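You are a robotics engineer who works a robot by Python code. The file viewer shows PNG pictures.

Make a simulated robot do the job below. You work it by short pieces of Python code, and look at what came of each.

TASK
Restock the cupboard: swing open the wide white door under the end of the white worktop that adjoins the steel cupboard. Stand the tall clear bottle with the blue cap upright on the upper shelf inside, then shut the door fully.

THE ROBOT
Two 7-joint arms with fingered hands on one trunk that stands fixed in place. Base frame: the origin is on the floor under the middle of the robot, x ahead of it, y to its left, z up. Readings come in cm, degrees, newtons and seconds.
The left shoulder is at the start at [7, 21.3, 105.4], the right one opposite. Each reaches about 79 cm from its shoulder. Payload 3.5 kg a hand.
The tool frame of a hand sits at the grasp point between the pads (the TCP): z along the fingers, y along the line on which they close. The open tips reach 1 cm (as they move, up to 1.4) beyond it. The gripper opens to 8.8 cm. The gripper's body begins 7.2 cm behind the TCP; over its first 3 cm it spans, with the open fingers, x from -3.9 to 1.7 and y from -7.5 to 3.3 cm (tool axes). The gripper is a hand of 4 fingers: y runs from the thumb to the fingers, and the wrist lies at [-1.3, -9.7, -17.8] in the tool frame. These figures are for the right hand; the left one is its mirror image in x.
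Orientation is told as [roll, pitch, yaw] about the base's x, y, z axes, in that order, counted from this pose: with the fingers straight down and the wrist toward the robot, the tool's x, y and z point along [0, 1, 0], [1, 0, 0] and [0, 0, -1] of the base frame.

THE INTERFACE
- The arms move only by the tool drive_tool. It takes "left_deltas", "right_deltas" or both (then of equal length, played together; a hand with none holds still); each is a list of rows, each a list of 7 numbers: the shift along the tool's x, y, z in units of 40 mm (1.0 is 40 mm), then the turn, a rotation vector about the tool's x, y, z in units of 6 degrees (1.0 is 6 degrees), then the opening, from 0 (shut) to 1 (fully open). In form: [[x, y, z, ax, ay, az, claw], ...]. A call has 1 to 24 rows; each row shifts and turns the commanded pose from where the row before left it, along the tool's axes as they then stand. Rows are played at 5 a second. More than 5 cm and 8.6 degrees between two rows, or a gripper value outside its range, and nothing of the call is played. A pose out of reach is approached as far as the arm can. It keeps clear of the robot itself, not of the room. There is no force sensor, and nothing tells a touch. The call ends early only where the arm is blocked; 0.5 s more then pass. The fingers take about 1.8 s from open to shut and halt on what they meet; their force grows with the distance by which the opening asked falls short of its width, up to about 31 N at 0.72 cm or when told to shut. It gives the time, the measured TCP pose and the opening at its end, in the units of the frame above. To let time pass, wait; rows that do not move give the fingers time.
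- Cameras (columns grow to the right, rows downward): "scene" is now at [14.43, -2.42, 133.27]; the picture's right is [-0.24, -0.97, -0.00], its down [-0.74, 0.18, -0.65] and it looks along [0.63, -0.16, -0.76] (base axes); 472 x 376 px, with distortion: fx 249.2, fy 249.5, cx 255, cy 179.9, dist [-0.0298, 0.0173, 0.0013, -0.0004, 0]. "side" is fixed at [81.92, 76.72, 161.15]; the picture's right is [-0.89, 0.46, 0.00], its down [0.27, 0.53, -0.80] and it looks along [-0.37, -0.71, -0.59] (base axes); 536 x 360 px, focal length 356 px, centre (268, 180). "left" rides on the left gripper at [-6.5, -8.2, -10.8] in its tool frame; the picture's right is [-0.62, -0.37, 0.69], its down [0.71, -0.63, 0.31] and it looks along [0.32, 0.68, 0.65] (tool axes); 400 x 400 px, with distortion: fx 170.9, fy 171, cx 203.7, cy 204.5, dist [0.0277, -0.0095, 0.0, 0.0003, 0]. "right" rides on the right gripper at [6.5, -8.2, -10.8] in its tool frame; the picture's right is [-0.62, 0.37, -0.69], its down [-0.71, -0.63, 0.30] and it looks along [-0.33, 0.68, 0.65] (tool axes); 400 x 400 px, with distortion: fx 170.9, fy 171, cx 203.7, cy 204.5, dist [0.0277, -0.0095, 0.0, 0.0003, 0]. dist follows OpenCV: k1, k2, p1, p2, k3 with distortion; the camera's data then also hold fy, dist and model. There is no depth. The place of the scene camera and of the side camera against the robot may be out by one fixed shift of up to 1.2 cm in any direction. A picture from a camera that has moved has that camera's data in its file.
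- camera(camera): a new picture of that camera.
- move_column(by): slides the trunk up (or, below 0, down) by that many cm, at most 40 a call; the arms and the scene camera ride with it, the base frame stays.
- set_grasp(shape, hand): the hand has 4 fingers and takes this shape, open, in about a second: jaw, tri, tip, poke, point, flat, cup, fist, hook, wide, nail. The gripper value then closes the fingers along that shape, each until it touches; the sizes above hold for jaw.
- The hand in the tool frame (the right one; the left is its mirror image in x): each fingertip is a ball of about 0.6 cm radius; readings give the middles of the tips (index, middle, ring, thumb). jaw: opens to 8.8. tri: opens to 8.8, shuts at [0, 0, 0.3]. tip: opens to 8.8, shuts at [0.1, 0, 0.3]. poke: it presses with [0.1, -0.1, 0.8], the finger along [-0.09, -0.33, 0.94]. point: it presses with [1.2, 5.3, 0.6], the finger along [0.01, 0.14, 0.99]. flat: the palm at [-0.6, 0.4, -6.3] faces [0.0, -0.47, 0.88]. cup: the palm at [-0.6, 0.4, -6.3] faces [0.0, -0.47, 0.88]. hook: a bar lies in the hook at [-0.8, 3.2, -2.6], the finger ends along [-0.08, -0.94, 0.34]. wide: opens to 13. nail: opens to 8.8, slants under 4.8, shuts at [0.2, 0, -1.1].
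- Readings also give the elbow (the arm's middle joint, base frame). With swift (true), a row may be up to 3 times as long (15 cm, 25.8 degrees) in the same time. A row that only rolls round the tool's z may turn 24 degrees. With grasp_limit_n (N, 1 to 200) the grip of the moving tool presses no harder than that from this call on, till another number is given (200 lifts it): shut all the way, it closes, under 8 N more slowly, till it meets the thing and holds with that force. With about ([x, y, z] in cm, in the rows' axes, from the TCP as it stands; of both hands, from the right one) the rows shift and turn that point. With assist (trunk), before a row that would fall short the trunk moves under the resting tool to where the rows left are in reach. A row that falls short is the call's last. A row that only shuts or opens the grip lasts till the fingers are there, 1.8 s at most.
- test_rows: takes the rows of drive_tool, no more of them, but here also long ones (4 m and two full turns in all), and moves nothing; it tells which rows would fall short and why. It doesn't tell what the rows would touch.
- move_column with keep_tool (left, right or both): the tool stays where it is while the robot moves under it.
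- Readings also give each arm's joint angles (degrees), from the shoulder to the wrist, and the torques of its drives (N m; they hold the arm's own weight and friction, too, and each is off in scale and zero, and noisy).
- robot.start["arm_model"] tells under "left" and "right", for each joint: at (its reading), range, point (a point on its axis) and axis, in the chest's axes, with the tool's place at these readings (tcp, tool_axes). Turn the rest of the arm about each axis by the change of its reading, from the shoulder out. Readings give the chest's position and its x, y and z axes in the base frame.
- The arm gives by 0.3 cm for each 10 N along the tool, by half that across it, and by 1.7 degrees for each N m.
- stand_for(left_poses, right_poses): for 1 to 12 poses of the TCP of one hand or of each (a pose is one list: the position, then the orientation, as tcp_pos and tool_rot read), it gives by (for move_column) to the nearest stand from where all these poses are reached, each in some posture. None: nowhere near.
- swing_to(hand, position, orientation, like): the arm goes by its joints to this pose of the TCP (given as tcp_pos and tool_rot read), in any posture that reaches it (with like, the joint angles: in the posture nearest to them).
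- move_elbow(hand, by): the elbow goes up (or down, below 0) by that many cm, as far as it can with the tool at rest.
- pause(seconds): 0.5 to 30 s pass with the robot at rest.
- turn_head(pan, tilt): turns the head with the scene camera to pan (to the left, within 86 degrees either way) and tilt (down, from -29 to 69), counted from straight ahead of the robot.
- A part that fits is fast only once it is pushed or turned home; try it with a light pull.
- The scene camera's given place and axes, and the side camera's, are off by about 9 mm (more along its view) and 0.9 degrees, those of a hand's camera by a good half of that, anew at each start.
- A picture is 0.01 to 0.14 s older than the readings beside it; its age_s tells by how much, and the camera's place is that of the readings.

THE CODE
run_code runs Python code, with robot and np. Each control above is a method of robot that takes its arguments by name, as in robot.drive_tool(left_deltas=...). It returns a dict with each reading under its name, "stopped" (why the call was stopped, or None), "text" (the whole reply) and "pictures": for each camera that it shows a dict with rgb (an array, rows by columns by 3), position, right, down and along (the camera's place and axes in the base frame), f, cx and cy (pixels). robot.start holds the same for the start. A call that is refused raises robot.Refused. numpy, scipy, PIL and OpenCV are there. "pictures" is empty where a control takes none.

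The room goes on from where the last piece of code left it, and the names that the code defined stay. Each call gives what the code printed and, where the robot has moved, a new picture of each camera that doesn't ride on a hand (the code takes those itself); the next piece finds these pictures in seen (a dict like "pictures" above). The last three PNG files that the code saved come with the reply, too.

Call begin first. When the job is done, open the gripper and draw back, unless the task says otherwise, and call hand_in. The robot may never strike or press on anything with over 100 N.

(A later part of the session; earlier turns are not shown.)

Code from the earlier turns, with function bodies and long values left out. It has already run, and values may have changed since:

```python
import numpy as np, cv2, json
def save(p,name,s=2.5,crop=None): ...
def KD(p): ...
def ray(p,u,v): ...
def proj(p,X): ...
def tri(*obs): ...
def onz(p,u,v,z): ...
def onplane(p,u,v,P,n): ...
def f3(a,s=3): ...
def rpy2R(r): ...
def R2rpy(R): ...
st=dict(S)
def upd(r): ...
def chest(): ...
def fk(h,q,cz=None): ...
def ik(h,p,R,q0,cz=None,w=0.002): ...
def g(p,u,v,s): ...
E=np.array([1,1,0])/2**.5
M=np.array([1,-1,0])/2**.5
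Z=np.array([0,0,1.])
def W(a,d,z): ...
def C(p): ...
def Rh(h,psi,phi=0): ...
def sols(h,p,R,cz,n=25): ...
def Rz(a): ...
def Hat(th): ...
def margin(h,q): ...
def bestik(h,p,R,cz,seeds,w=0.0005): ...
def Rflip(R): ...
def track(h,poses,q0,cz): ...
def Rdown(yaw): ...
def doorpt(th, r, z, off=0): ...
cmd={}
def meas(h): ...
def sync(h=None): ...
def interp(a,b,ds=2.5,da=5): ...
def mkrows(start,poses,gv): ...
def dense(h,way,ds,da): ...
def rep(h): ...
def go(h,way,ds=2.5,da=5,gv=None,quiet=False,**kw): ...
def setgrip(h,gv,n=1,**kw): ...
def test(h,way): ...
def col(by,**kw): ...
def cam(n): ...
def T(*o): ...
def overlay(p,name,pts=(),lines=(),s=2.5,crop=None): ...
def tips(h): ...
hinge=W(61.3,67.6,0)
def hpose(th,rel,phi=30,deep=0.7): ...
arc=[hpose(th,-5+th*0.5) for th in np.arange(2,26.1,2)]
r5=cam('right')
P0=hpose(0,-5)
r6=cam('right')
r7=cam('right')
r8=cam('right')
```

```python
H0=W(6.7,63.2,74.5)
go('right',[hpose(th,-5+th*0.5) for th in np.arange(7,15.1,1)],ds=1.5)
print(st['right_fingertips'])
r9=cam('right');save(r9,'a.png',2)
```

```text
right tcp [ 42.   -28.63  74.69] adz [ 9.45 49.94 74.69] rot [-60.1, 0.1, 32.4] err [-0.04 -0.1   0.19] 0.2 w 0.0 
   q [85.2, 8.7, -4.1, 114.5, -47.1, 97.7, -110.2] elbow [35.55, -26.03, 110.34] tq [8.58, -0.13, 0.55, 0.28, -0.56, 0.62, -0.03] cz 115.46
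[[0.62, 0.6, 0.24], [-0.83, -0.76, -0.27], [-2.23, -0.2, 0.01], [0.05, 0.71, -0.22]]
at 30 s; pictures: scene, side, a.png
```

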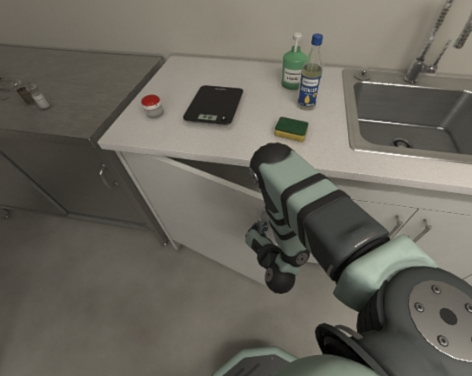

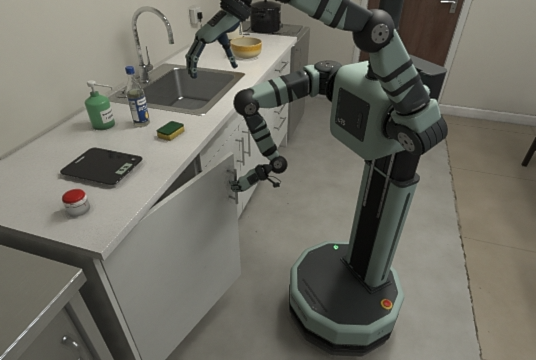

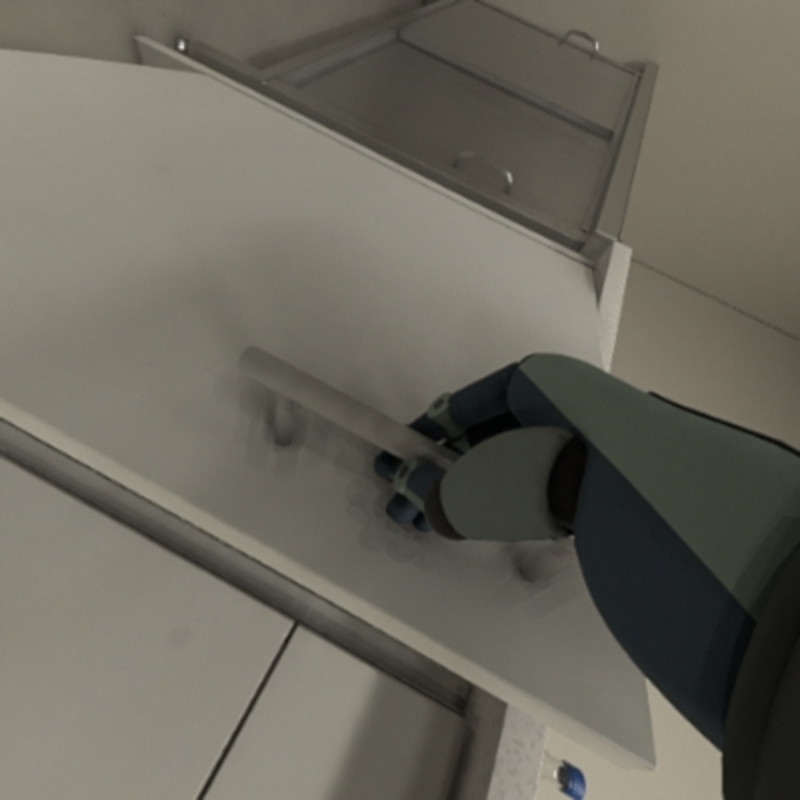

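```python
def drad(th): return Rz(-th)@(-E)   # from hinge to free edge
def dout(th): return Rz(-th)@(-M)   # outer normal
for thE in(22,25):
    arc=[hpose(th,-5+th*0.6) for th in np.arange(16,thE+.1,1.5)]
    pE,RE=arc[-1]
    back=[(pE+dout(thE)*3.5,RE),(pE+dout(thE)*4.5+drad(thE)*6,Rflip(Rh('right',-45-thE+10,45))),(pE+dout(thE)*4.5+drad(thE)*8+Z*8,Rdown(45-thE+20)),(pE+dout(thE)*4.5+drad(thE)*8+Z*20,Rdown(45-thE+30))]
    r=test('right',arc+back)
    for q,e,er,el in track('right',arc[-1:]+back,st['right_joint angles'],None): print(q.round(0),round(e,1),el,fk('right',q)[2][5])
```

```text
right hand would fall short: row 8, 9 (row 8: joint 2, 4 at its end (1 is at the shoulder); short by 4.6 cm and 25.0 degrees; the last pose is in reach with the trunk moved by 10.0 cm; with assist the robot looks for a place from which the rows are in reach)
right fingertips at the last pose, as now bent (base frame): [[30.4, -20.5, 94.4], [30.7, -22.3, 94.8], [32.2, -22.7, 94.6], [30.9, -20.7, 94.8]]
[  79.   17.   21.  117.  -16.  105. -104.] 0.0 [ 34.58 -29.19 107.49] [ 23.59 -14.72  84.49]
[  73.   20.   34.  117.   -3.  109. -103.] 0.0 [ 33.43 -29.81 104.75] [ 22.23 -11.5   84.49]
[ 80.  20.  22. 130.   1. 104. -81.] 0.0 [ 34.28 -30.4  107.77] [ 17.76 -16.02  87.97]
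[ 119.   25.  -25.  143.  -52.   25. -100.] 0.1 [ 31.23 -35.06 125.94] [ 24.25 -28.89 100.24]
[131.  -8. -56. 143. -80.  -7. -84.] 2.4 [ 30.61 -19.62 133.49] [ 28.73 -31.37 111.9 ]
right hand would fall short: row 10, 11 (row 10: joint 4 at its end (1 is at the shoulder); short by 4.4 cm and 24.0 degrees; the last pose is in reach with the trunk moved by -20.0 cm; with assist the robot looks for a place from which the rows are in reach)
right fingertips at the last pose, as now bent (base frame): [[29.7, -17.3, 94.4], [29.8, -19.1, 94.8], [31.4, -19.6, 94.6], [30.1, -17.5, 94.8]]
[  74.   19.   31.  116.  -10.  108. -106.] 0.0 [ 33.76 -29.44 105.29] [ 22.91 -11.65  84.49]
[  68.   19.   41.  115.   -1.  112. -106.] 0.0 [ 32.7  -28.98 102.56] [21.72 -8.37 84.49]
[ 71.  23.  34. 129.  -0. 109. -91.] 0.0 [ 32.76 -31.24 104.35] [ 17.28 -12.15  87.97]
[ 24.  78. 126. 143.  36.  33. -96.] 1.5 [ 12.   -49.75 108.55] [ 24.44 -25.9   99.27]
[ 53.  77. 139. 143.  68.  -2. -77.] 4.1 [ 15.38 -49.59 111.96] [ 29.94 -28.19 111.75]
at 30 s; pictures: scene, side
```

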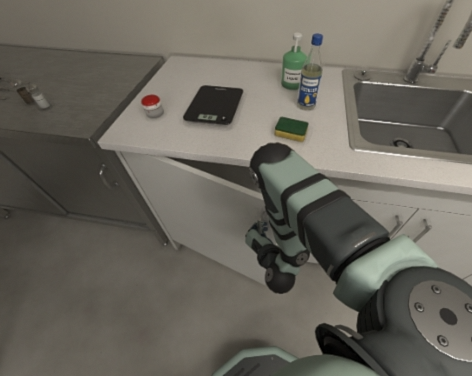

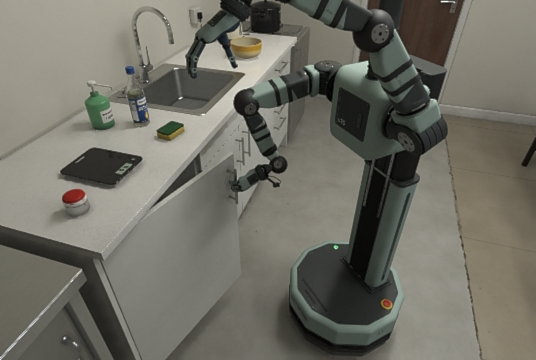

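```python
thE=25
arc=[hpose(th,-5+th*0.6) for th in np.arange(16,thE+.1,1.0)]
pE,RE=arc[-1]
back=[(pE+dout(thE)*4,RE),(pE+dout(thE)*4+drad(thE)*9,RE),(np.array([35,-36,78.]),Rflip(Rh('right',-60,50))),(np.array([38,-38,84.]),Rdown(30))]
r=test('right',arc+back)
if 'every row' in r['text']:
    go('right',arc,ds=1.5)
    r10=cam('right');save(r10,'a.png',2)
```

```text
right hand would fall short: row 12, 13, 14 (row 12: joint 6 at its end (1 is at the shoulder); short by 7.6 cm and 0.0 degrees; another posture of the arm reaches the last pose; with assist the robot looks for a place from which the rows are in reach)
right fingertips at the last pose, as now bent (base frame): [[38.3, -37.2, 84.0], [37.8, -39.0, 84.4], [39.1, -40.0, 84.2], [38.7, -37.6, 84.4]]
at 30 s; pictures: scene, side
```

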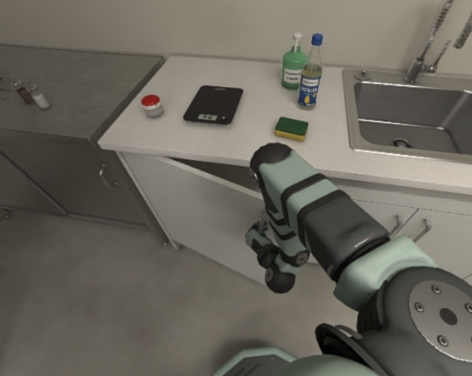

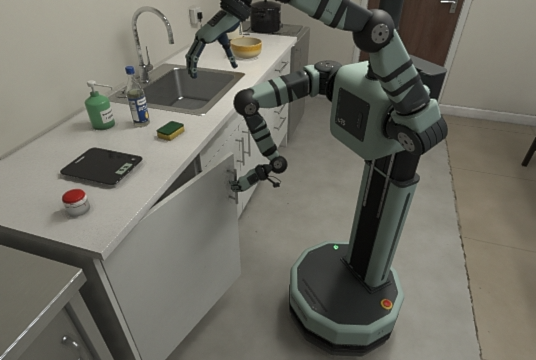

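```python
for ph,rel,up in[(50,10,0),(60,10,0),(60,0,-3),(75,0,-3),(50,0,0)]:
    R1=Rflip(Rh('right',-45-thE+rel,ph))
    back=[(pE+dout(thE)*4,RE),(pE+dout(thE)*4.5+drad(thE)*2+Z*up,R1),(pE+dout(thE)*4.5+drad(thE)*10+Z*up,Rflip(Rh('right',-45-thE+rel,ph+15))),(np.array([35,-36,76.]),Rdown(25)),(np.array([38,-38,84.]),Rdown(30))]
    print(ph,rel,up);r=test('right',[arc[3],arc[6],arc[-1]]+back)
```

```text
50 10 0
right hand would fall short: row 7, 8 (row 7: the arm would meet the robot's body; short by 4.3 cm and 6.0 degrees; another posture of the arm reaches the last pose; with assist the robot looks for a place from which the rows are in reach)
right fingertips at the last pose, as now bent (base frame): [[38.3, -37.3, 84.0], [37.8, -39.0, 84.4], [39.1, -40.0, 84.2], [38.6, -37.6, 84.4]]
60 10 0
right hand would fall short: row 7, 8 (row 7: the arm would meet the robot's body; short by 5.1 cm and 4.0 degrees; another posture of the arm reaches the last pose; with assist the robot looks for a place from which the rows are in reach)
right fingertips at the last pose, as now bent (base frame): [[38.3, -37.3, 84.0], [37.8, -39.0, 84.4], [39.1, -40.0, 84.2], [38.6, -37.6, 84.4]]
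60 0 -3
right hand would fall short: row 7, 8 (row 7: the arm would meet the robot's body; short by 6.0 cm and 5.0 degrees; another posture of the arm reaches the last pose; with assist the robot looks for a place from which the rows are in reach)
right fingertips at the last pose, as now bent (base frame): [[38.3, -37.3, 84.0], [37.8, -39.0, 84.4], [39.1, -40.0, 84.2], [38.6, -37.6, 84.4]]
75 0 -3
every row is in reach
right fingertips at the last pose, as now bent (base frame): [[38.3, -37.3, 84.0], [37.8, -39.0, 84.4], [39.1, -40.0, 84.2], [38.6, -37.6, 84.4]]
50 0 0
right hand would fall short: row 7, 8 (row 7: the arm would meet the robot's body; short by 4.7 cm and 6.0 degrees; another posture of the arm reaches the last pose; with assist the robot looks for a place from which the rows are in reach)
right fingertips at the last pose, as now bent (base frame): [[38.3, -37.3, 84.0], [37.8, -39.0, 84.4], [39.1, -40.0, 84.2], [38.6, -37.6, 84.4]]
at 30 s; pictures: scene, side
```

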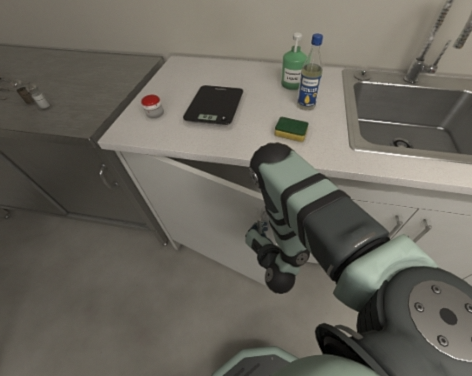

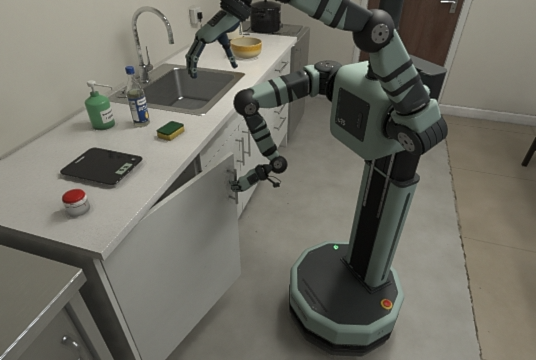

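```python
ok=go('right',arc,ds=1.5)
r10=cam('right');save(r10,'a.png',2)
if ok:
    setgrip('right',0.45)
    go('right',[(pE+dout(thE)*4.5,RE)],ds=1.2)
    r11=cam('right');save(r11,'b.png',2)
```

```text
right tcp [ 38.56 -19.51  74.68] adz [13.47 41.06 74.68] rot [-60.4, -0.2, 29.8] err [-0.12  0.09  0.18] 0.5 w 0.0 
   q [78.3, 4.3, 12.6, 114.7, -46.3, 112.2, -121.0] elbow [35.28, -22.71, 106.59] tq [8.16, -1.01, 2.03, 1.0, -0.44, -0.28, 0.04] cz 115.35
width 3.92 tips [[0.53, 2.59, 0.31], [-0.98, 2.58, 0.3], [-2.35, 2.6, -0.03], [-0.06, -2.61, 0.3]]
right tcp [ 37.35 -15.32  74.78] adz [15.58 37.24 74.78] rot [-60.4, -0.2, 29.8] err [0.21 0.05 0.28] 0.5 w 3.9 
   q [73.5, 5.4, 24.4, 113.3, -35.0, 115.7, -121.1] elbow [34.66, -22.76, 104.63] tq [7.35, -1.1, 2.67, 3.55, -0.5, 0.42, -0.05] cz 115.43
at 35 s; pictures: scene, side, a.png, b.png
```

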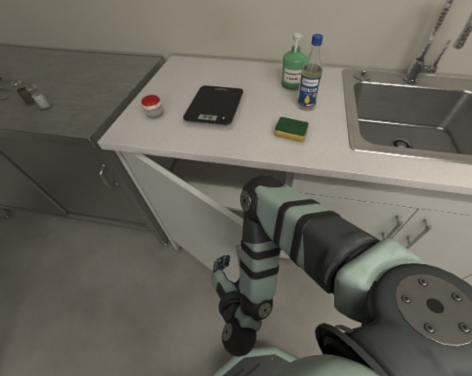

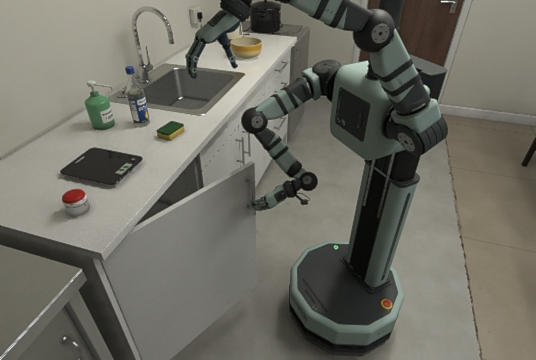

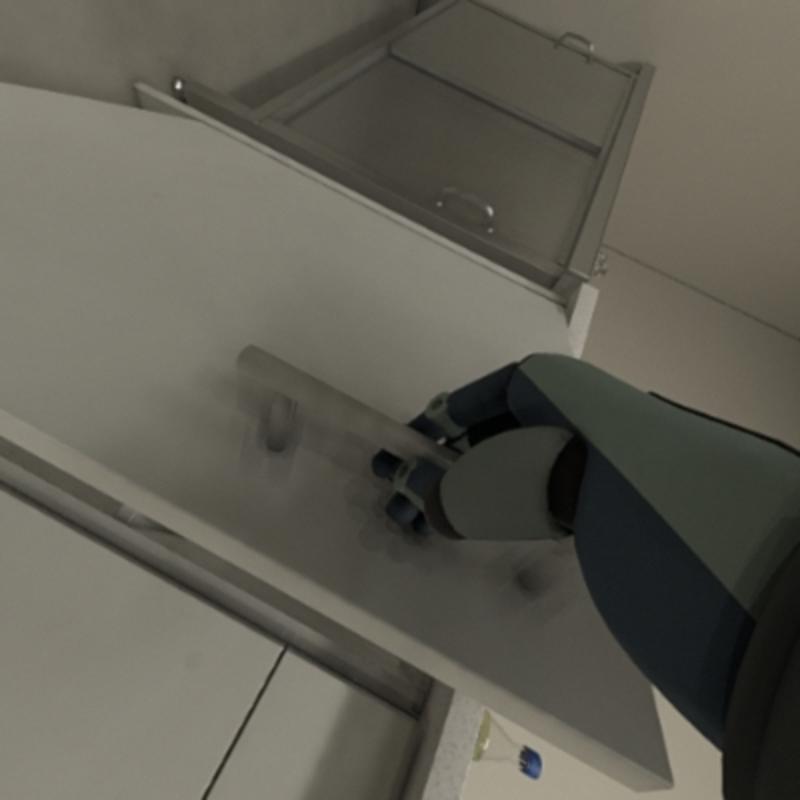

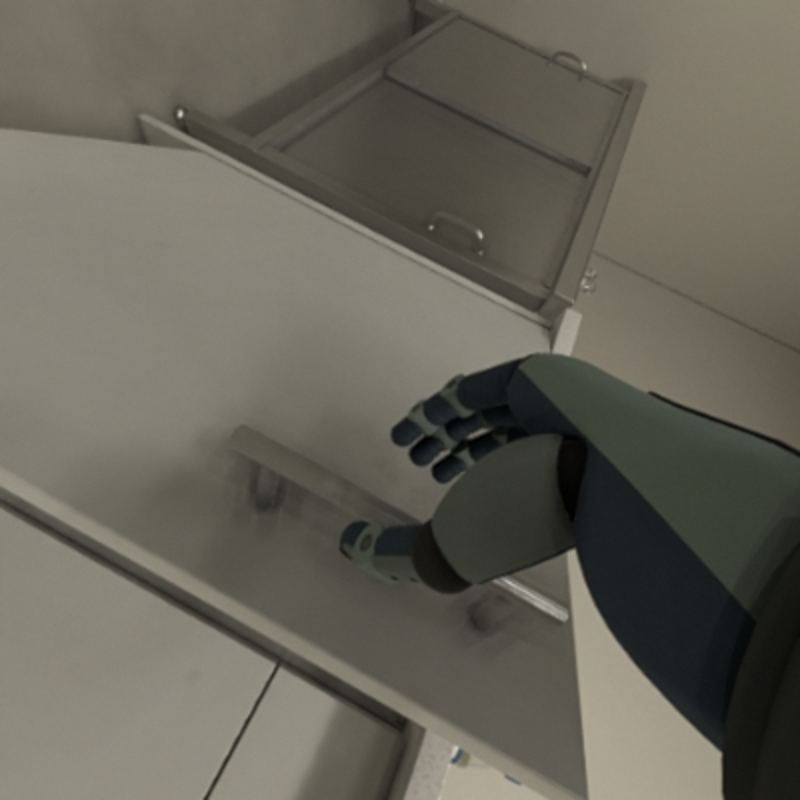

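```python
doorth=25
def boxd(P,lo,hi):
    q=np.maximum(np.maximum(np.array(lo)-P,P-np.array(hi)),0);return np.linalg.norm(q,axis=-1)
def handsph(h,p,R):
    s=1 if h=='right' else -1
    L=[([0.5,4.9,0],1),([-2.3,5,0],1),([0,-5,0],1),([-2.5,4.5,-4],1.6),([0.6,4.5,-4],1.6),([-1,2,-7],3),([0,-4,-5],2),([-1,-2,-9],3.5),([-1.3,-5,-12],4.2),([6.5,-8.2,-10.8],2.3),([-1.3,-9.7,-17.8],5)]
    return np.array([p+R@(np.array(c)*[s,1,1]) for c,r in L]),np.array([r for c,r in L])
def armsph(h,q,cz=None):
    p,R,P=fk(h,q,cz);A,r=handsph(h,p,R)
    B=np.r_[np.linspace(P[1],P[3],5),np.linspace(P[3],P[5],6)]
    return np.r_[A,B],np.r_[r,[5.5]*5,[5]*6]
def clear(A,r,cab=True):
    o={}
    c=C(A);o['top']=boxd(c,[-150,63,87.7],[65,127,90.7])-r
    if cab:o['cab']=boxd(c,[-150,67,0],[63,127,88])-r
    else:
        o['rside']=boxd(c,[-150,67,0],[3.9,127,88])-r;o['lside']=boxd(c,[59.5,67,0],[200,127,88])-r
    D=C((A-hinge)@Rz(doorth).T+hinge)
    o['door']=boxd(D,[2.1,67,15.5],[61.5,68.9,87.5])-r;o['bar']=boxd(D,[6.3,62.6,67],[7.5,67,85])-r
    o['base']=np.hypot(np.maximum(np.hypot(A[:,0],A[:,1])-27,0),np.maximum(A[:,2]-25,0))-r
    return {k:(round(float(v.min()),1),int(v.argmin())) for k,v in o.items()}
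def check(h,way,cab=True,ds=5,da=12,q0=None,cz=None):
    for q,e,er,el in track(h,dense(h,way,ds,da),st[h+'_joint angles'] if q0 is None else q0,cz):
        print(q.round(0),round(e,1),clear(*armsph(h,q,cz),cab))
back=[(pE+dout(thE)*6.5+drad(thE)*2-Z*3,Rflip(Rh('right',-45-thE+5,65))),(pE+dout(thE)*6.5+drad(thE)*12-Z*3,Rdown(20)),(np.array([30,-30,73.]),Rdown(20)),(np.array([35,-38,78.]),Rdown(25))]
r=test('right',back);check('right',back)
```

```text
right hand would fall short: row 4 (row 4: the arm would meet the robot's body; short by 9.2 cm and 4.0 degrees; another posture of the arm reaches the last pose; with assist the robot looks for a place from which the rows are in reach)
right fingertips at the last pose, as now bent (base frame): [[37.2, -36.4, 77.9], [37.8, -37.7, 77.9], [38.4, -39.0, 78.2], [32.7, -39.1, 77.9]]
[  70.   20.   39.  118.  -13.  105. -107.] 0.0 {'top': (17.4, 15), 'cab': (22.2, 15), 'door': (6.5, 1), 'bar': (3.9, 1), 'base': (48.4, 2)}
[  71.   26.   40.  122.  -14.   96. -103.] 0.0 {'top': (16.6, 15), 'cab': (21.4, 15), 'door': (6.7, 1), 'bar': (3.6, 1), 'base': (47.2, 2)}
[  71.   32.   39.  123.  -20.   84. -103.] 0.0 {'top': (16.1, 15), 'cab': (20.9, 15), 'door': (7.0, 19), 'bar': (3.3, 1), 'base': (46.1, 2)}
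[ 82.  21.  16. 128. -39.  80. -92.] 0.0 {'top': (19.2, 15), 'cab': (23.9, 15), 'door': (6.7, 1), 'bar': (2.3, 1), 'base': (45.7, 2)}
[  45.   51.   50.  131.  -66.   61. -152.] 0.0 {'top': (15.3, 15), 'cab': (20.1, 15), 'door': (6.2, 3), 'bar': (3.4, 1), 'base': (45.6, 2)}
[  46.   60.   46.  134.  -55.   51. -137.] 0.0 {'top': (16.3, 15), 'cab': (21.1, 15), 'door': (6.0, 3), 'bar': (5.9, 3), 'base': (45.5, 2)}
[  62.   69.   37.  133.  -39.   44. -123.] 0.0 {'top': (18.7, 15), 'cab': (23.4, 15), 'door': (2.2, 3), 'bar': (5.3, 3), 'base': (46.3, 2)}
[  73.   79.   35.  131.  -23.   36. -114.] 0.0 {'top': (20.1, 18), 'cab': (22.9, 3), 'door': (1.0, 3), 'bar': (5.2, 4), 'base': (47.4, 2)}
[  78.   87.   38.  127.  -10.   27. -110.] 0.0 {'top': (17.3, 5), 'cab': (18.8, 3), 'door': (1.2, 4), 'bar': (5.8, 4), 'base': (48.9, 2)}
[  83.   93.   44.  125.    3.   20. -108.] 0.0 {'top': (13.9, 5), 'cab': (15.8, 3), 'door': (2.9, 4), 'bar': (7.0, 4), 'base': (51.4, 2)}
[  86.   97.   50.  121.   13.   13. -108.] 0.0 {'top': (10.5, 5), 'cab': (12.9, 3), 'door': (5.6, 4), 'bar': (8.9, 4), 'base': (54.1, 2)}
[  89.   98.   55.  117.   20.    6. -108.] 0.0 {'top': (7.1, 5), 'cab': (9.9, 3), 'door': (8.4, 4), 'bar': (11.3, 4), 'base': (56.9, 2)}
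at 35 s; pictures: scene, side
```

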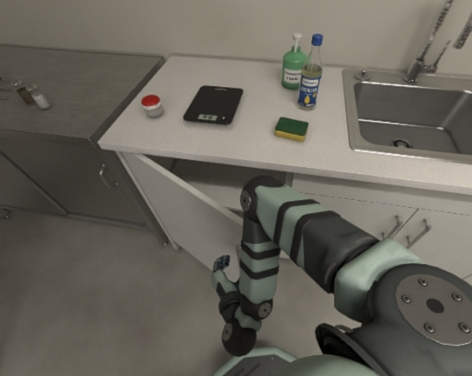

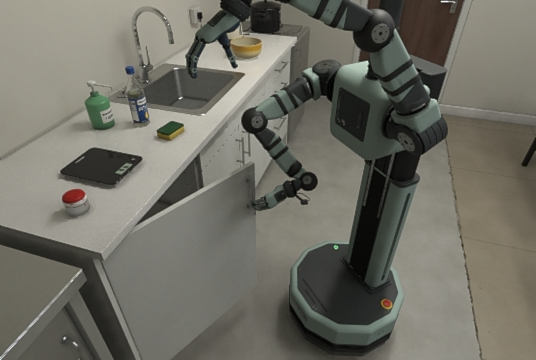

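```python
back=[(pE+dout(thE)*7.5+Z*1,Rflip(Rh('right',-45-thE+12,60))),(np.array([39,-10,82.]),Rdown(40)),(np.array([44,-10,94.]),Rdown(60)),(np.array([48,-22,104.]),Rdown(60))]
r=test('right',back);check('right',back)
```

```text
right hand would fall short: row 2 (row 2: the arm can't take that pose from this posture; short by 5.4 cm and 23.0 degrees; another posture of the arm reaches the last pose; with assist the robot looks for a place from which the rows are in reach)
right fingertips at the last pose, as now bent (base frame): [[49.0, -19.4, 103.9], [50.2, -20.1, 103.9], [51.4, -20.8, 104.2], [46.8, -24.2, 103.9]]
[  72.   20.   39.  120.  -12.  106. -109.] 0.0 {'top': (17.7, 15), 'cab': (22.5, 15), 'door': (6.7, 2), 'bar': (4.5, 2), 'base': (49.5, 9)}
[  73.   26.   43.  125.  -12.   97. -109.] 0.0 {'top': (17.1, 15), 'cab': (21.9, 15), 'door': (7.6, 2), 'bar': (5.1, 2), 'base': (50.0, 2)}
[  73.   33.   44.  128.  -19.   87. -115.] 0.0 {'top': (16.6, 15), 'cab': (21.3, 15), 'door': (8.4, 19), 'bar': (5.8, 2), 'base': (50.2, 2)}
[  26.   46.  116.  131.   25.   76. -122.] 0.0 {'top': (16.8, 15), 'cab': (21.4, 15), 'door': (8.6, 8), 'bar': (4.9, 7), 'base': (52.5, 2)}
[ 52.  48. 103. 131.  58.  56. -76.] 0.0 {'top': (14.8, 15), 'cab': (19.6, 15), 'door': (7.5, 8), 'bar': (4.6, 7), 'base': (54.7, 2)}
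[ 59.  52. 103. 129.  53.  39. -76.] 0.0 {'top': (15.7, 15), 'cab': (20.5, 15), 'door': (7.0, 8), 'bar': (4.6, 6), 'base': (57.0, 2)}
[ 72.  53.  97. 128.  54.  27. -75.] 0.0 {'top': (18.1, 15), 'cab': (22.7, 15), 'door': (8.2, 2), 'bar': (3.9, 2), 'base': (61.3, 2)}
[ 85.  53.  91. 125.  54.  14. -77.] 0.0 {'top': (21.3, 15), 'cab': (25.8, 15), 'door': (7.5, 2), 'bar': (5.5, 2), 'base': (65.7, 2)}
[ 97.  51.  86. 120.  52.   2. -80.] 0.0 {'top': (22.8, 2), 'cab': (27.2, 2), 'door': (8.6, 2), 'bar': (9.1, 2), 'base': (70.0, 2)}
[106.  55.  80. 118.  51.  -6. -82.] 0.0 {'top': (20.5, 2), 'cab': (25.1, 2), 'door': (8.8, 2), 'bar': (11.1, 2), 'base': (73.0, 2)}
[114.  58.  74. 115.  51. -13. -85.] 0.0 {'top': (18.7, 2), 'cab': (23.5, 2), 'door': (10.5, 2), 'bar': (13.5, 2), 'base': (75.9, 2)}
[123.  59.  67. 111.  51. -20. -88.] 0.0 {'top': (17.5, 2), 'cab': (22.3, 2), 'door': (13.0, 2), 'bar': (16.0, 2), 'base': (79.0, 2)}
[130.  59.  61. 106.  51. -28. -92.] 0.0 {'top': (17.1, 2), 'cab': (21.8, 2), 'door': (15.5, 1), 'bar': (19.1, 2), 'base': (82.0, 2)}
at 35 s; pictures: scene, side
```

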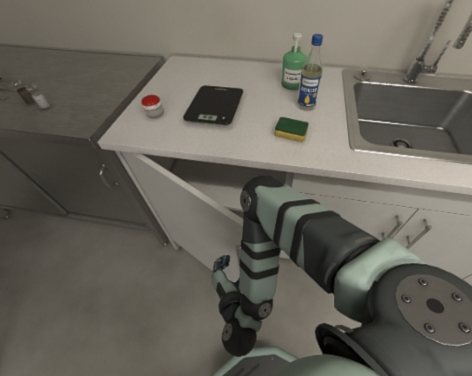

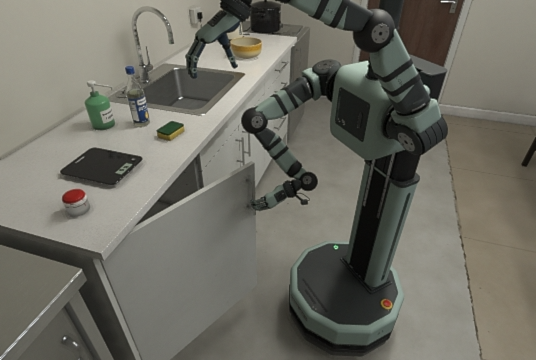

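```python
w=[(pE+dout(thE)*6.5+Z*1,Rflip(Rh('right',-45-thE+17,45)))]
r=test('right',w)
if 'every row' in r['text']:
    go('right',w,ds=1.5,da=4)
    col(11);rep('right')
    p,R=cmd['right']
    back=[(p+Z*6+np.array([1,0,0]),Rflip(Rh('right',-45,50))),(np.array([48,-22,98.]),Rflip(Rh('right',-45,50))),(np.array([52,-26,106.]),Rflip(Rh('right',-45,50)))]
    r=test('right',back);check('right',back)
```

```text
every row is in reach
right fingertips at the last pose, as now bent (base frame): [[38.6, -11.8, 75.1], [39.2, -12.6, 76.1], [39.7, -13.2, 77.3], [34.7, -15.2, 75.4]]
right tcp [ 36.58 -13.37  75.74] adz [16.41 35.32 75.74] rot [-45.2, 0.1, 37.0] err [0.12 0.12 0.24] 0.2 w 3.9 
   q [82.2, 8.7, 21.2, 124.7, -37.3, 101.3, -115.4] elbow [35.92, -24.7, 108.69] tq [7.5, 0.6, 2.31, 3.69, -0.44, 0.28, -0.03] cz 115.43
cz 115.43 -> 126.3
right tcp [ 36.58 -13.51  86.65] adz [16.31 35.42 86.65] rot [-45.2, 0.0, 36.8] err [0. 0. 0.] 0.0 w 3.9 
   q [82.1, 9.2, 21.8, 124.8, -36.7, 101.3, -115.3] elbow [35.7, -24.87, 119.56] tq [7.62, 0.76, 2.57, 3.8, -0.59, 0.48, -0.03] cz 126.3
every row is in reach
right fingertips at the last pose, as now bent (base frame): [[53.7, -24.0, 105.4], [54.5, -24.8, 106.3], [55.1, -25.4, 107.4], [50.3, -27.9, 105.7]]
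[  90.   12.   20.  132.  -36.   95. -115.] 0.0 {'top': (24.2, 1), 'cab': (28.4, 1), 'door': (6.9, 2), 'bar': (5.7, 2), 'base': (64.5, 2)}
[  99.   11.   14.  138.  -46.   89. -121.] 0.0 {'top': (24.3, 1), 'cab': (28.7, 1), 'door': (7.8, 2), 'bar': (7.6, 2), 'base': (67.5, 2)}
[  90.   42.   35.  137.  -36.   78. -144.] 0.0 {'top': (20.3, 1), 'cab': (24.9, 1), 'door': (6.7, 2), 'bar': (8.5, 2), 'base': (70.1, 2)}
[ 93.  52.  56. 134.  30.  67. -98.] 0.0 {'top': (16.6, 1), 'cab': (21.4, 1), 'door': (7.7, 2), 'bar': (10.2, 2), 'base': (72.9, 2)}
[  96.   58.   60.  130.   29.   56. -106.] 0.0 {'top': (13.7, 1), 'cab': (18.5, 1), 'door': (9.2, 0), 'bar': (13.0, 2), 'base': (75.7, 9)}
[ 100.   62.   66.  129.   40.   48. -101.] 0.0 {'top': (14.5, 2), 'cab': (19.2, 1), 'door': (13.2, 0), 'bar': (17.8, 2), 'base': (80.1, 9)}
[ 106.   64.   70.  126.   47.   39. -100.] 0.0 {'top': (16.1, 0), 'cab': (20.5, 0), 'door': (17.4, 0), 'bar': (22.6, 2), 'base': (84.6, 9)}
at 39 s; pictures: scene, side
```

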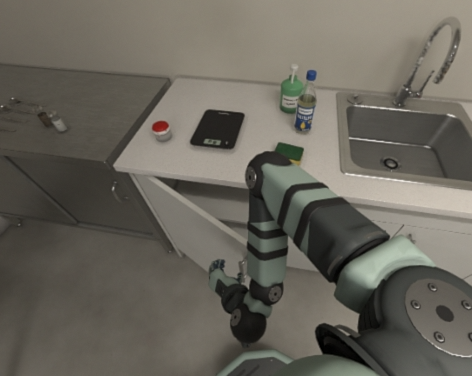

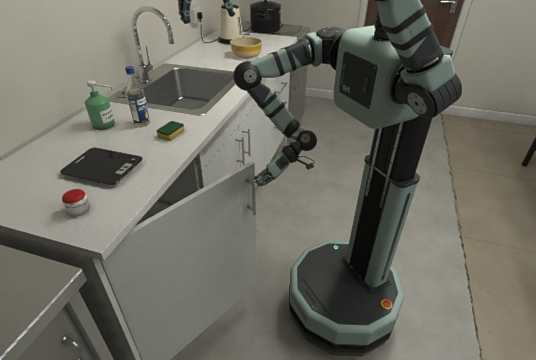

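```python
go('right',back)
pT=np.array([53,-50,122.]);RT=Rh('right',-12,0)
for q,e in sols('right',pT,RT,None,14): print('   ',q.round(0),e)
w=[(np.array([55,-40,118.]),Rflip(Rh('right',-55,30)))]
r=test('right',w)
```

```text
right tcp [ 52.12 -26.09 105.91] adz [ 18.41  55.3  105.91] rot [-39.9, -0.1, 45.0] err [ 0.12 -0.09 -0.09] 0.1 w 3.9 
   q [101.0, 64.6, 77.0, 126.1, 49.9, 39.7, -100.3] elbow [21.99, -47.06, 128.49] tq [6.66, -2.27, 6.02, -0.07, -0.91, 0.56, 0.01] cz 126.15
    [  34.  -10. -146.  119.  -28.   39. -136.] [ 25.38 -17.5  103.1 ]
    [ 27.  60. 146. 114. -83.  64. -91.] [ 16.57 -45.93 112.69]
    [123.  69.  20. 114. -83.  84. -43.] [ 18.44 -48.37 130.2 ]
    [123.  69.  20. 114. -83.  84. -43.] [ 18.44 -48.36 130.21]
    [ -42.  104. -146.  118.   41.   84.   53.] [ 14.64 -49.54 130.97]
    [143.  72.   7. 118. -43.  84.  -9.] [ 15.12 -49.21 132.01]
    [152.  75.   9. 119.  -4.  84.  20.] [ 13.54 -49.6  132.06]
    [118. -16. -39. 118.  43.  43. 171.] [ 33.64 -14.91 137.79]
every row is in reach
right fingertips at the last pose, as now bent (base frame): [[57.2, -38.5, 117.4], [57.6, -39.1, 118.6], [57.8, -39.4, 119.9], [53.0, -41.7, 117.8]]
at 43 s; pictures: scene, side
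```

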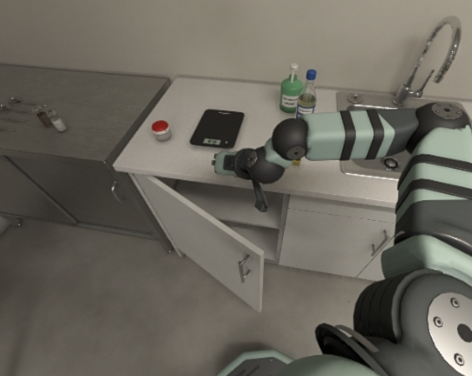

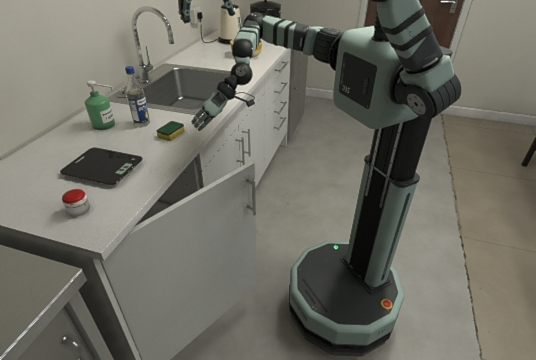

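```python
scC=seen['scene'];sdC=seen['side']
pT=np.array([55,-44,122.]);RT=Rh('right',-8,0)
qT,e,er=ik('right',pT,RT,[90,70,85,110,0,60,5],w=0.003);print(qT,e,er)
q0=np.array(st['right_joint angles'])
for t in np.linspace(0,1,7):
    q=q0+(qT-q0)*t;A,r=armsph('right',q)
    print(fk('right',q)[0],'minz',round((A[:,2]-r).min(),1),'bottle',round((np.hypot(A[:,0]-67,A[:,1]+66)-r).min(),1))
def swing(h,p,R,like=None):
    kw={} if like is None else {'like':[float(v) for v in like]}
    r=upd(robot.swing_to(hand=h,position=[float(v) for v in p],orientation=[float(v) for v in R2rpy(R)],**kw))
    if r['stopped']: print('STOPPED',r['stopped']);sync(h)
    else: cmd[h]=(np.array(p,float),R)
    rep(h)
swing('right',pT,RT,qT)
setgrip('right',1.0)
b1=cam('right');save(b1,'a.png',2.5)
```

```text
[110.31  75.57  62.98 121.02  26.95  89.16  35.76] 0.0048776040250274 0.01717226997278924
[ 51.92 -25.8  106.18] minz 104.9 bottle 40.1
[ 53.55 -27.74 107.76] minz 105.4 bottle 38.1
[ 55.16 -29.94 109.86] minz 106.4 bottle 33.5
[ 56.48 -32.64 112.52] minz 108.7 bottle 29.1
[ 57.13 -35.96 115.61] minz 112.1 bottle 25.3
[ 56.73 -39.83 118.89] minz 115.7 bottle 22.2
[ 55. -44. 122.] minz 115.7 bottle 20.3
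right tcp [ 54.99 -44.07 121.87] adz [  7.72  70.05 121.87] rot [89.9, 0.0, -97.9] err [-0.01 -0.07 -0.13] 0.1 w 3.9 
   q [113.3, 75.6, 58.9, 121.8, 23.1, 89.4, 33.3] elbow [16.35, -49.32, 128.73] tq [5.81, -5.38, 6.43, -0.27, -0.69, 0.47, -0.09] cz 126.36
width 8.19 tips [[0.47, 4.89, 0.16], [-0.89, 4.98, 0.37], [-2.31, 5.1, -0.01], [0.02, -4.94, 0.13]]
at 52 s; pictures: scene, side, a.png
```

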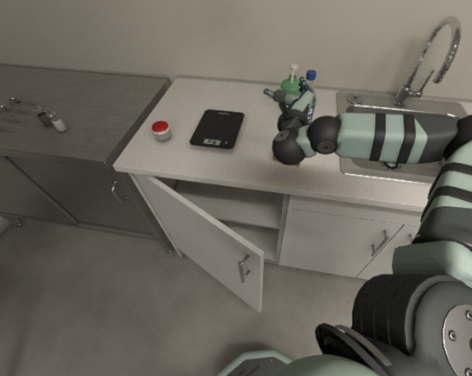

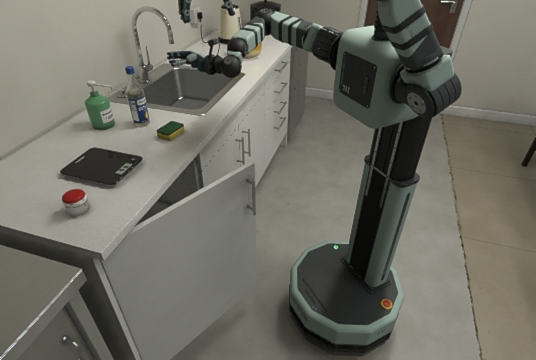

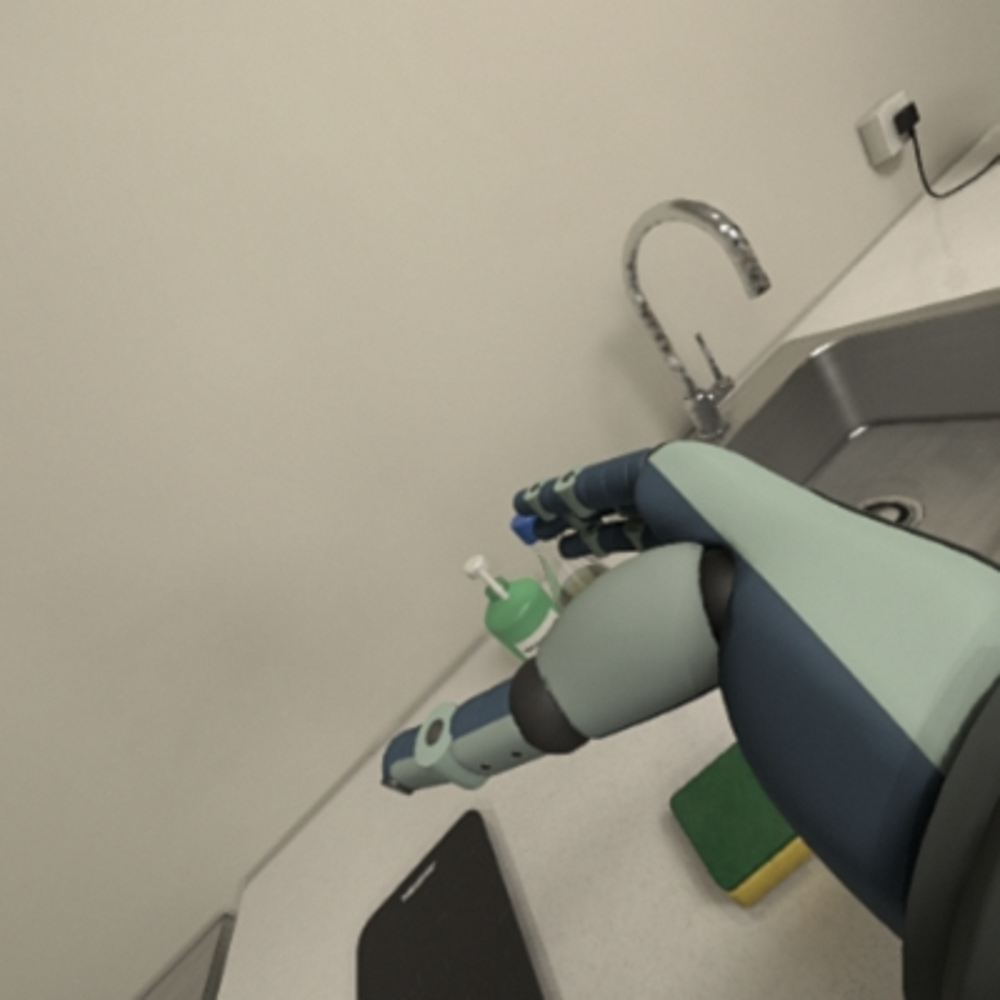

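```python
w=[(np.array([48,-58,122.]),Rh('right',-15,0))]
r=test('right',w)
if 'every row' in r['text']: go('right',w)
b2=cam('right');save(b2,'a.png',2.5)
def doorlines(th,ztop=87.3,zb=15.8):
    L=[]
    for off in(-0.6,1.2):
        a,b,c,d=doorpt(th,0,ztop,off),doorpt(th,59.2,ztop,off),doorpt(th,59.2,zb,off),doorpt(th,0,zb,off)
        L+=[(a,b),(b,c),(c,d)]
    return L
s=cam('scene');overlay(s,'b.png',lines=doorlines(25),s=4,crop=(400,550,1400,1350))
s2=cam('side');overlay(s2,'c.png',lines=doorlines(25),s=4,crop=(350,550,1350,1440))
```

```text
every row is in reach
right fingertips at the last pose, as now bent (base frame): [[46.9, -62.8, 122.5], [47.0, -62.9, 121.1], [46.7, -62.9, 119.7], [49.4, -53.2, 122.0]]
right tcp [ 47.97 -57.98 121.96] adz [ -7.08  74.92 121.96] rot [90.0, 0.1, -105.0] err [-0.03  0.02 -0.04] 0.1 w 8.19 
   q [158.4, 45.3, -16.2, 117.8, 41.3, 70.9, 96.8] elbow [17.13, -42.92, 143.92] tq [5.59, -12.38, 2.95, -3.89, 0.18, 0.92, -0.06] cz 126.42
at 54 s; pictures: scene, side, a.png, b.png, c.png
```

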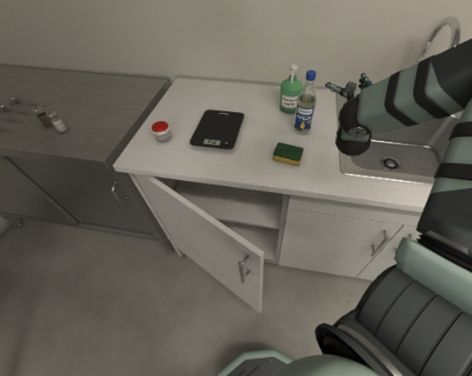

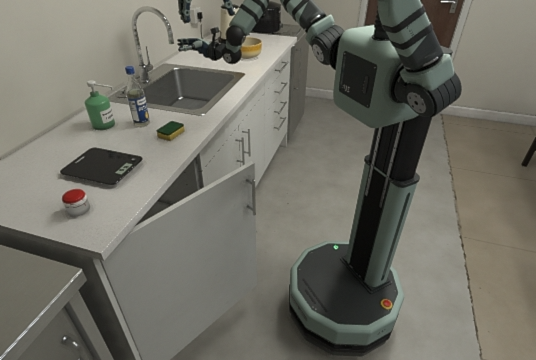

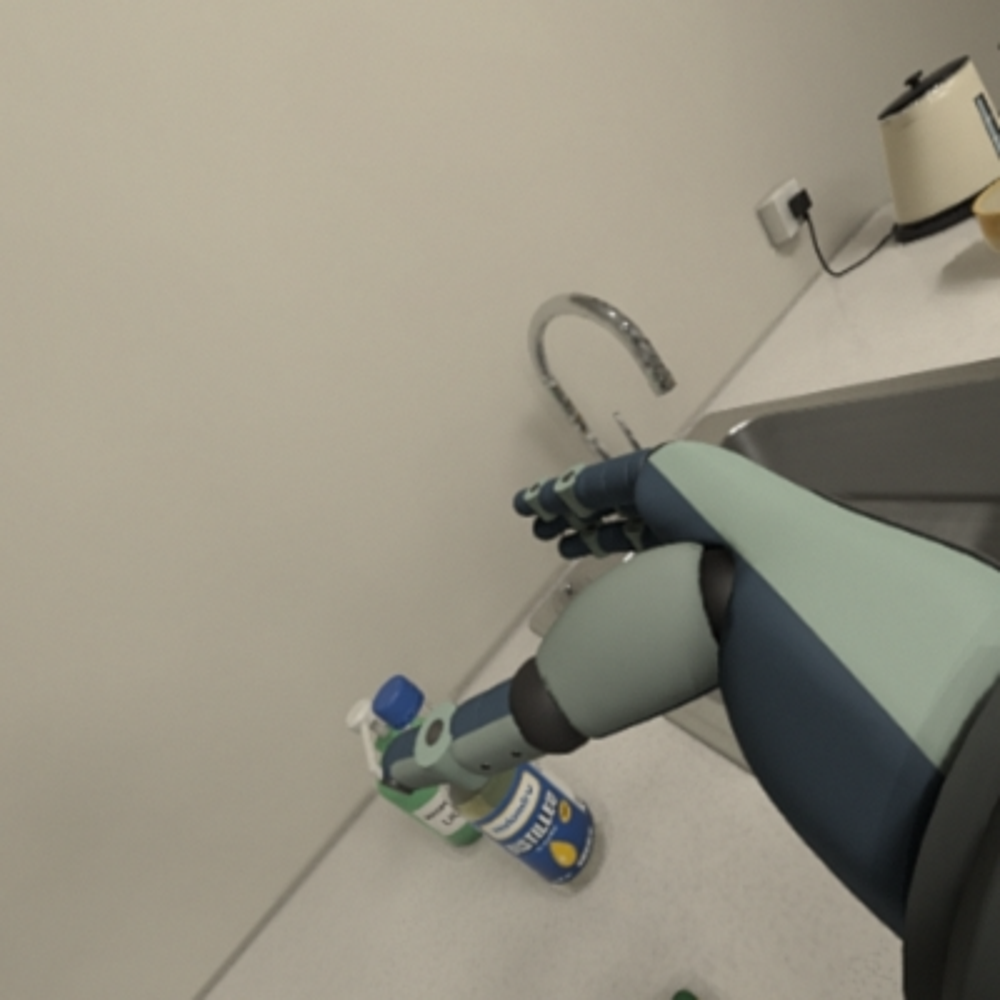

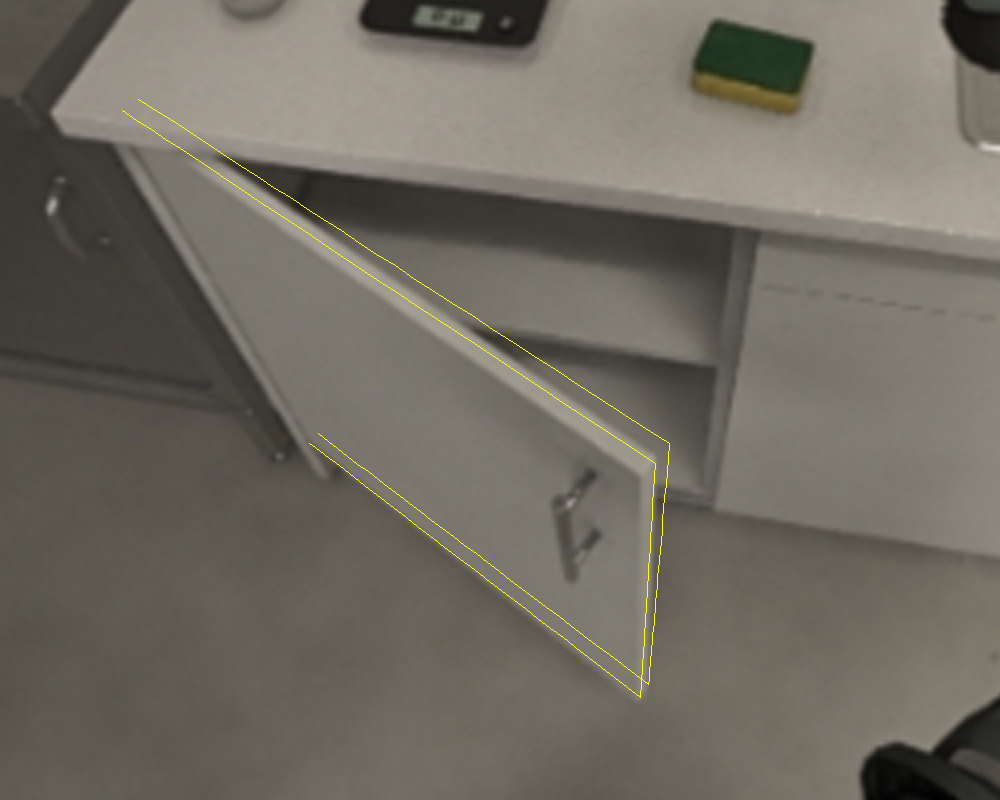

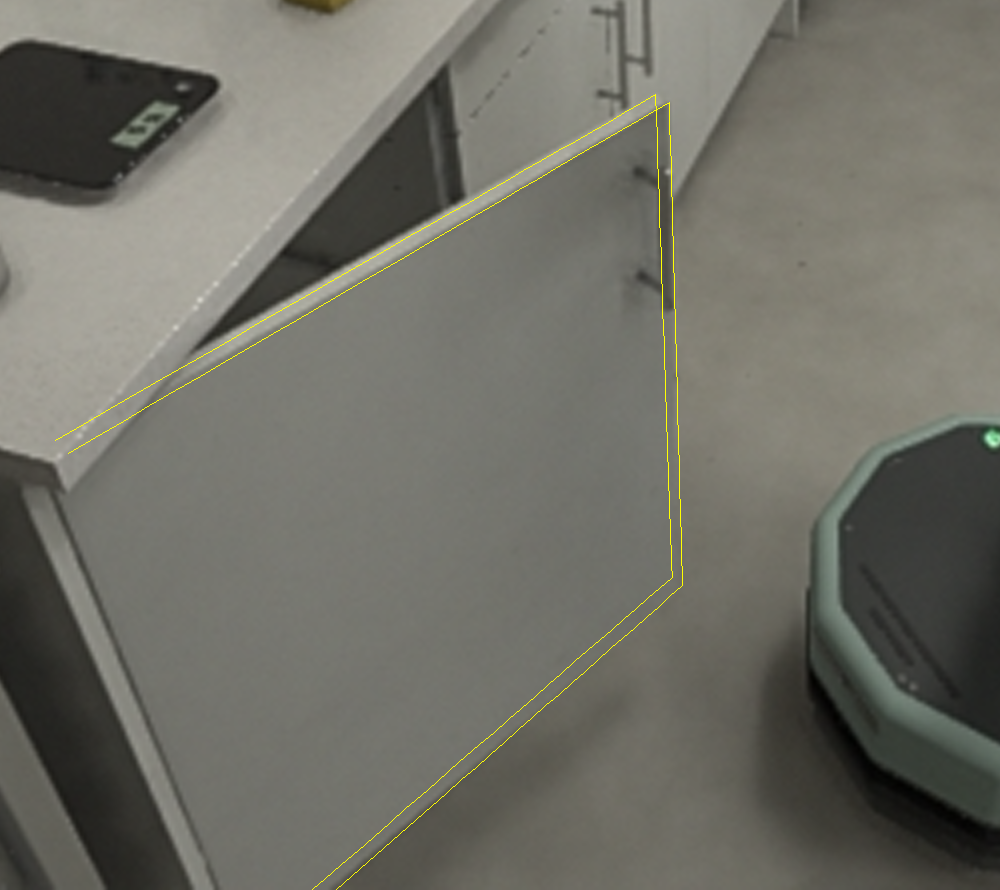

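```python
col(-11)
def tpose(th,z=84.8,r=49): return doorpt(th,r,z,0.3),Rdown(-45-th)
w=[(np.array([50,0,115.]),Rdown(-45)),tpose(25.3,96)]
arcL=[tpose(th) for th in np.arange(25.3,86,5)]
r=test('left',w+arcL)
check('left',w,ds=8,da=15)
```

```text
cz 126.42 -> 115.45
every row is in reach
left fingertips at the last pose, as now bent (base frame): [[50.0, 23.6, 84.6], [51.0, 22.6, 84.6], [52.1, 21.7, 84.9], [56.8, 30.8, 84.8]]
[154.  -5.  46.  56.  55. -51. -30.] 0.0 {'top': (42.7, 0), 'cab': (47.0, 0), 'door': (42.9, 0), 'bar': (48.7, 2), 'base': (85.0, 11)}
[149.   7.  60.  73.  57. -36. -36.] 0.0 {'top': (38.9, 0), 'cab': (43.3, 0), 'door': (38.3, 0), 'bar': (44.6, 2), 'base': (85.0, 11)}
[144.  15.  66.  85.  53. -28. -40.] 0.0 {'top': (35.4, 0), 'cab': (40.0, 0), 'door': (33.8, 0), 'bar': (40.4, 0), 'base': (85.0, 11)}
[138.  21.  68.  94.  48. -23. -47.] 0.0 {'top': (32.2, 1), 'cab': (36.9, 1), 'door': (29.4, 0), 'bar': (35.2, 0), 'base': (85.0, 11)}
[132.  15.  70.  95.  44. -18. -47.] 0.0 {'top': (26.6, 1), 'cab': (31.4, 1), 'door': (23.2, 0), 'bar': (28.5, 0), 'base': (85.0, 11)}
[125.   8.  71.  93.  41. -13. -50.] 0.0 {'top': (21.1, 1), 'cab': (25.9, 1), 'door': (17.4, 0), 'bar': (22.4, 0), 'base': (81.6, 2)}
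[115.  -0.  75.  86.  42.  -8. -57.] 0.0 {'top': (15.8, 1), 'cab': (20.6, 1), 'door': (12.3, 1), 'bar': (16.6, 0), 'base': (77.0, 2)}
[102.  -9.  82.  74.  47.  -4. -71.] 0.0 {'top': (10.8, 1), 'cab': (15.6, 1), 'door': (8.2, 0), 'bar': (11.0, 2), 'base': (72.6, 2)}
at 56 s; pictures: scene, side
```

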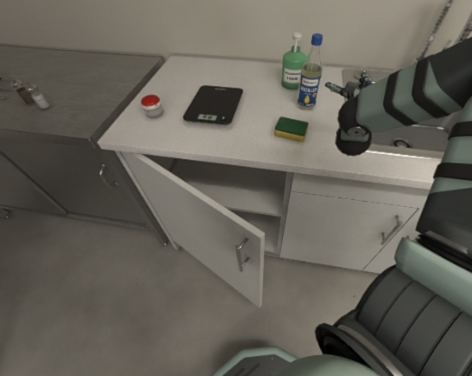

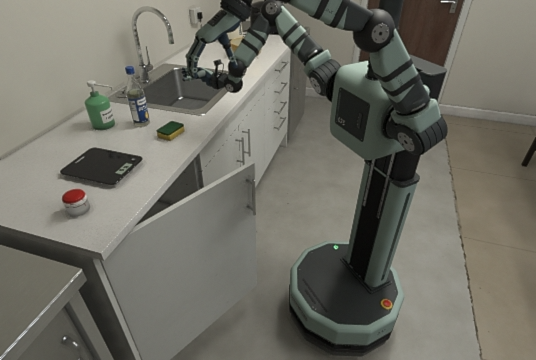

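```python
go('left',[w[0],tpose(25.3,92)],ds=3,da=6,gv=0.8)
l1=cam('left');overlay(l1,'a.png',tips('left'),doorlines(25.3))
```

```text
left tcp [ 45.13 -21.2   92.01] adz [16.92 46.9  92.01] rot [-0.1, 0.1, -70.1] err [0.01 0.05 0.01] 0.2 w 7.19 
   q [118.2, -17.5, 48.9, 79.6, 12.2, -11.0, -45.7] elbow [31.92, 10.32, 126.49] tq [13.41, 4.79, 3.32, -3.52, -0.68, 0.33, 0.05] cz 115.27
at 61 s; pictures: scene, side, a.png
```

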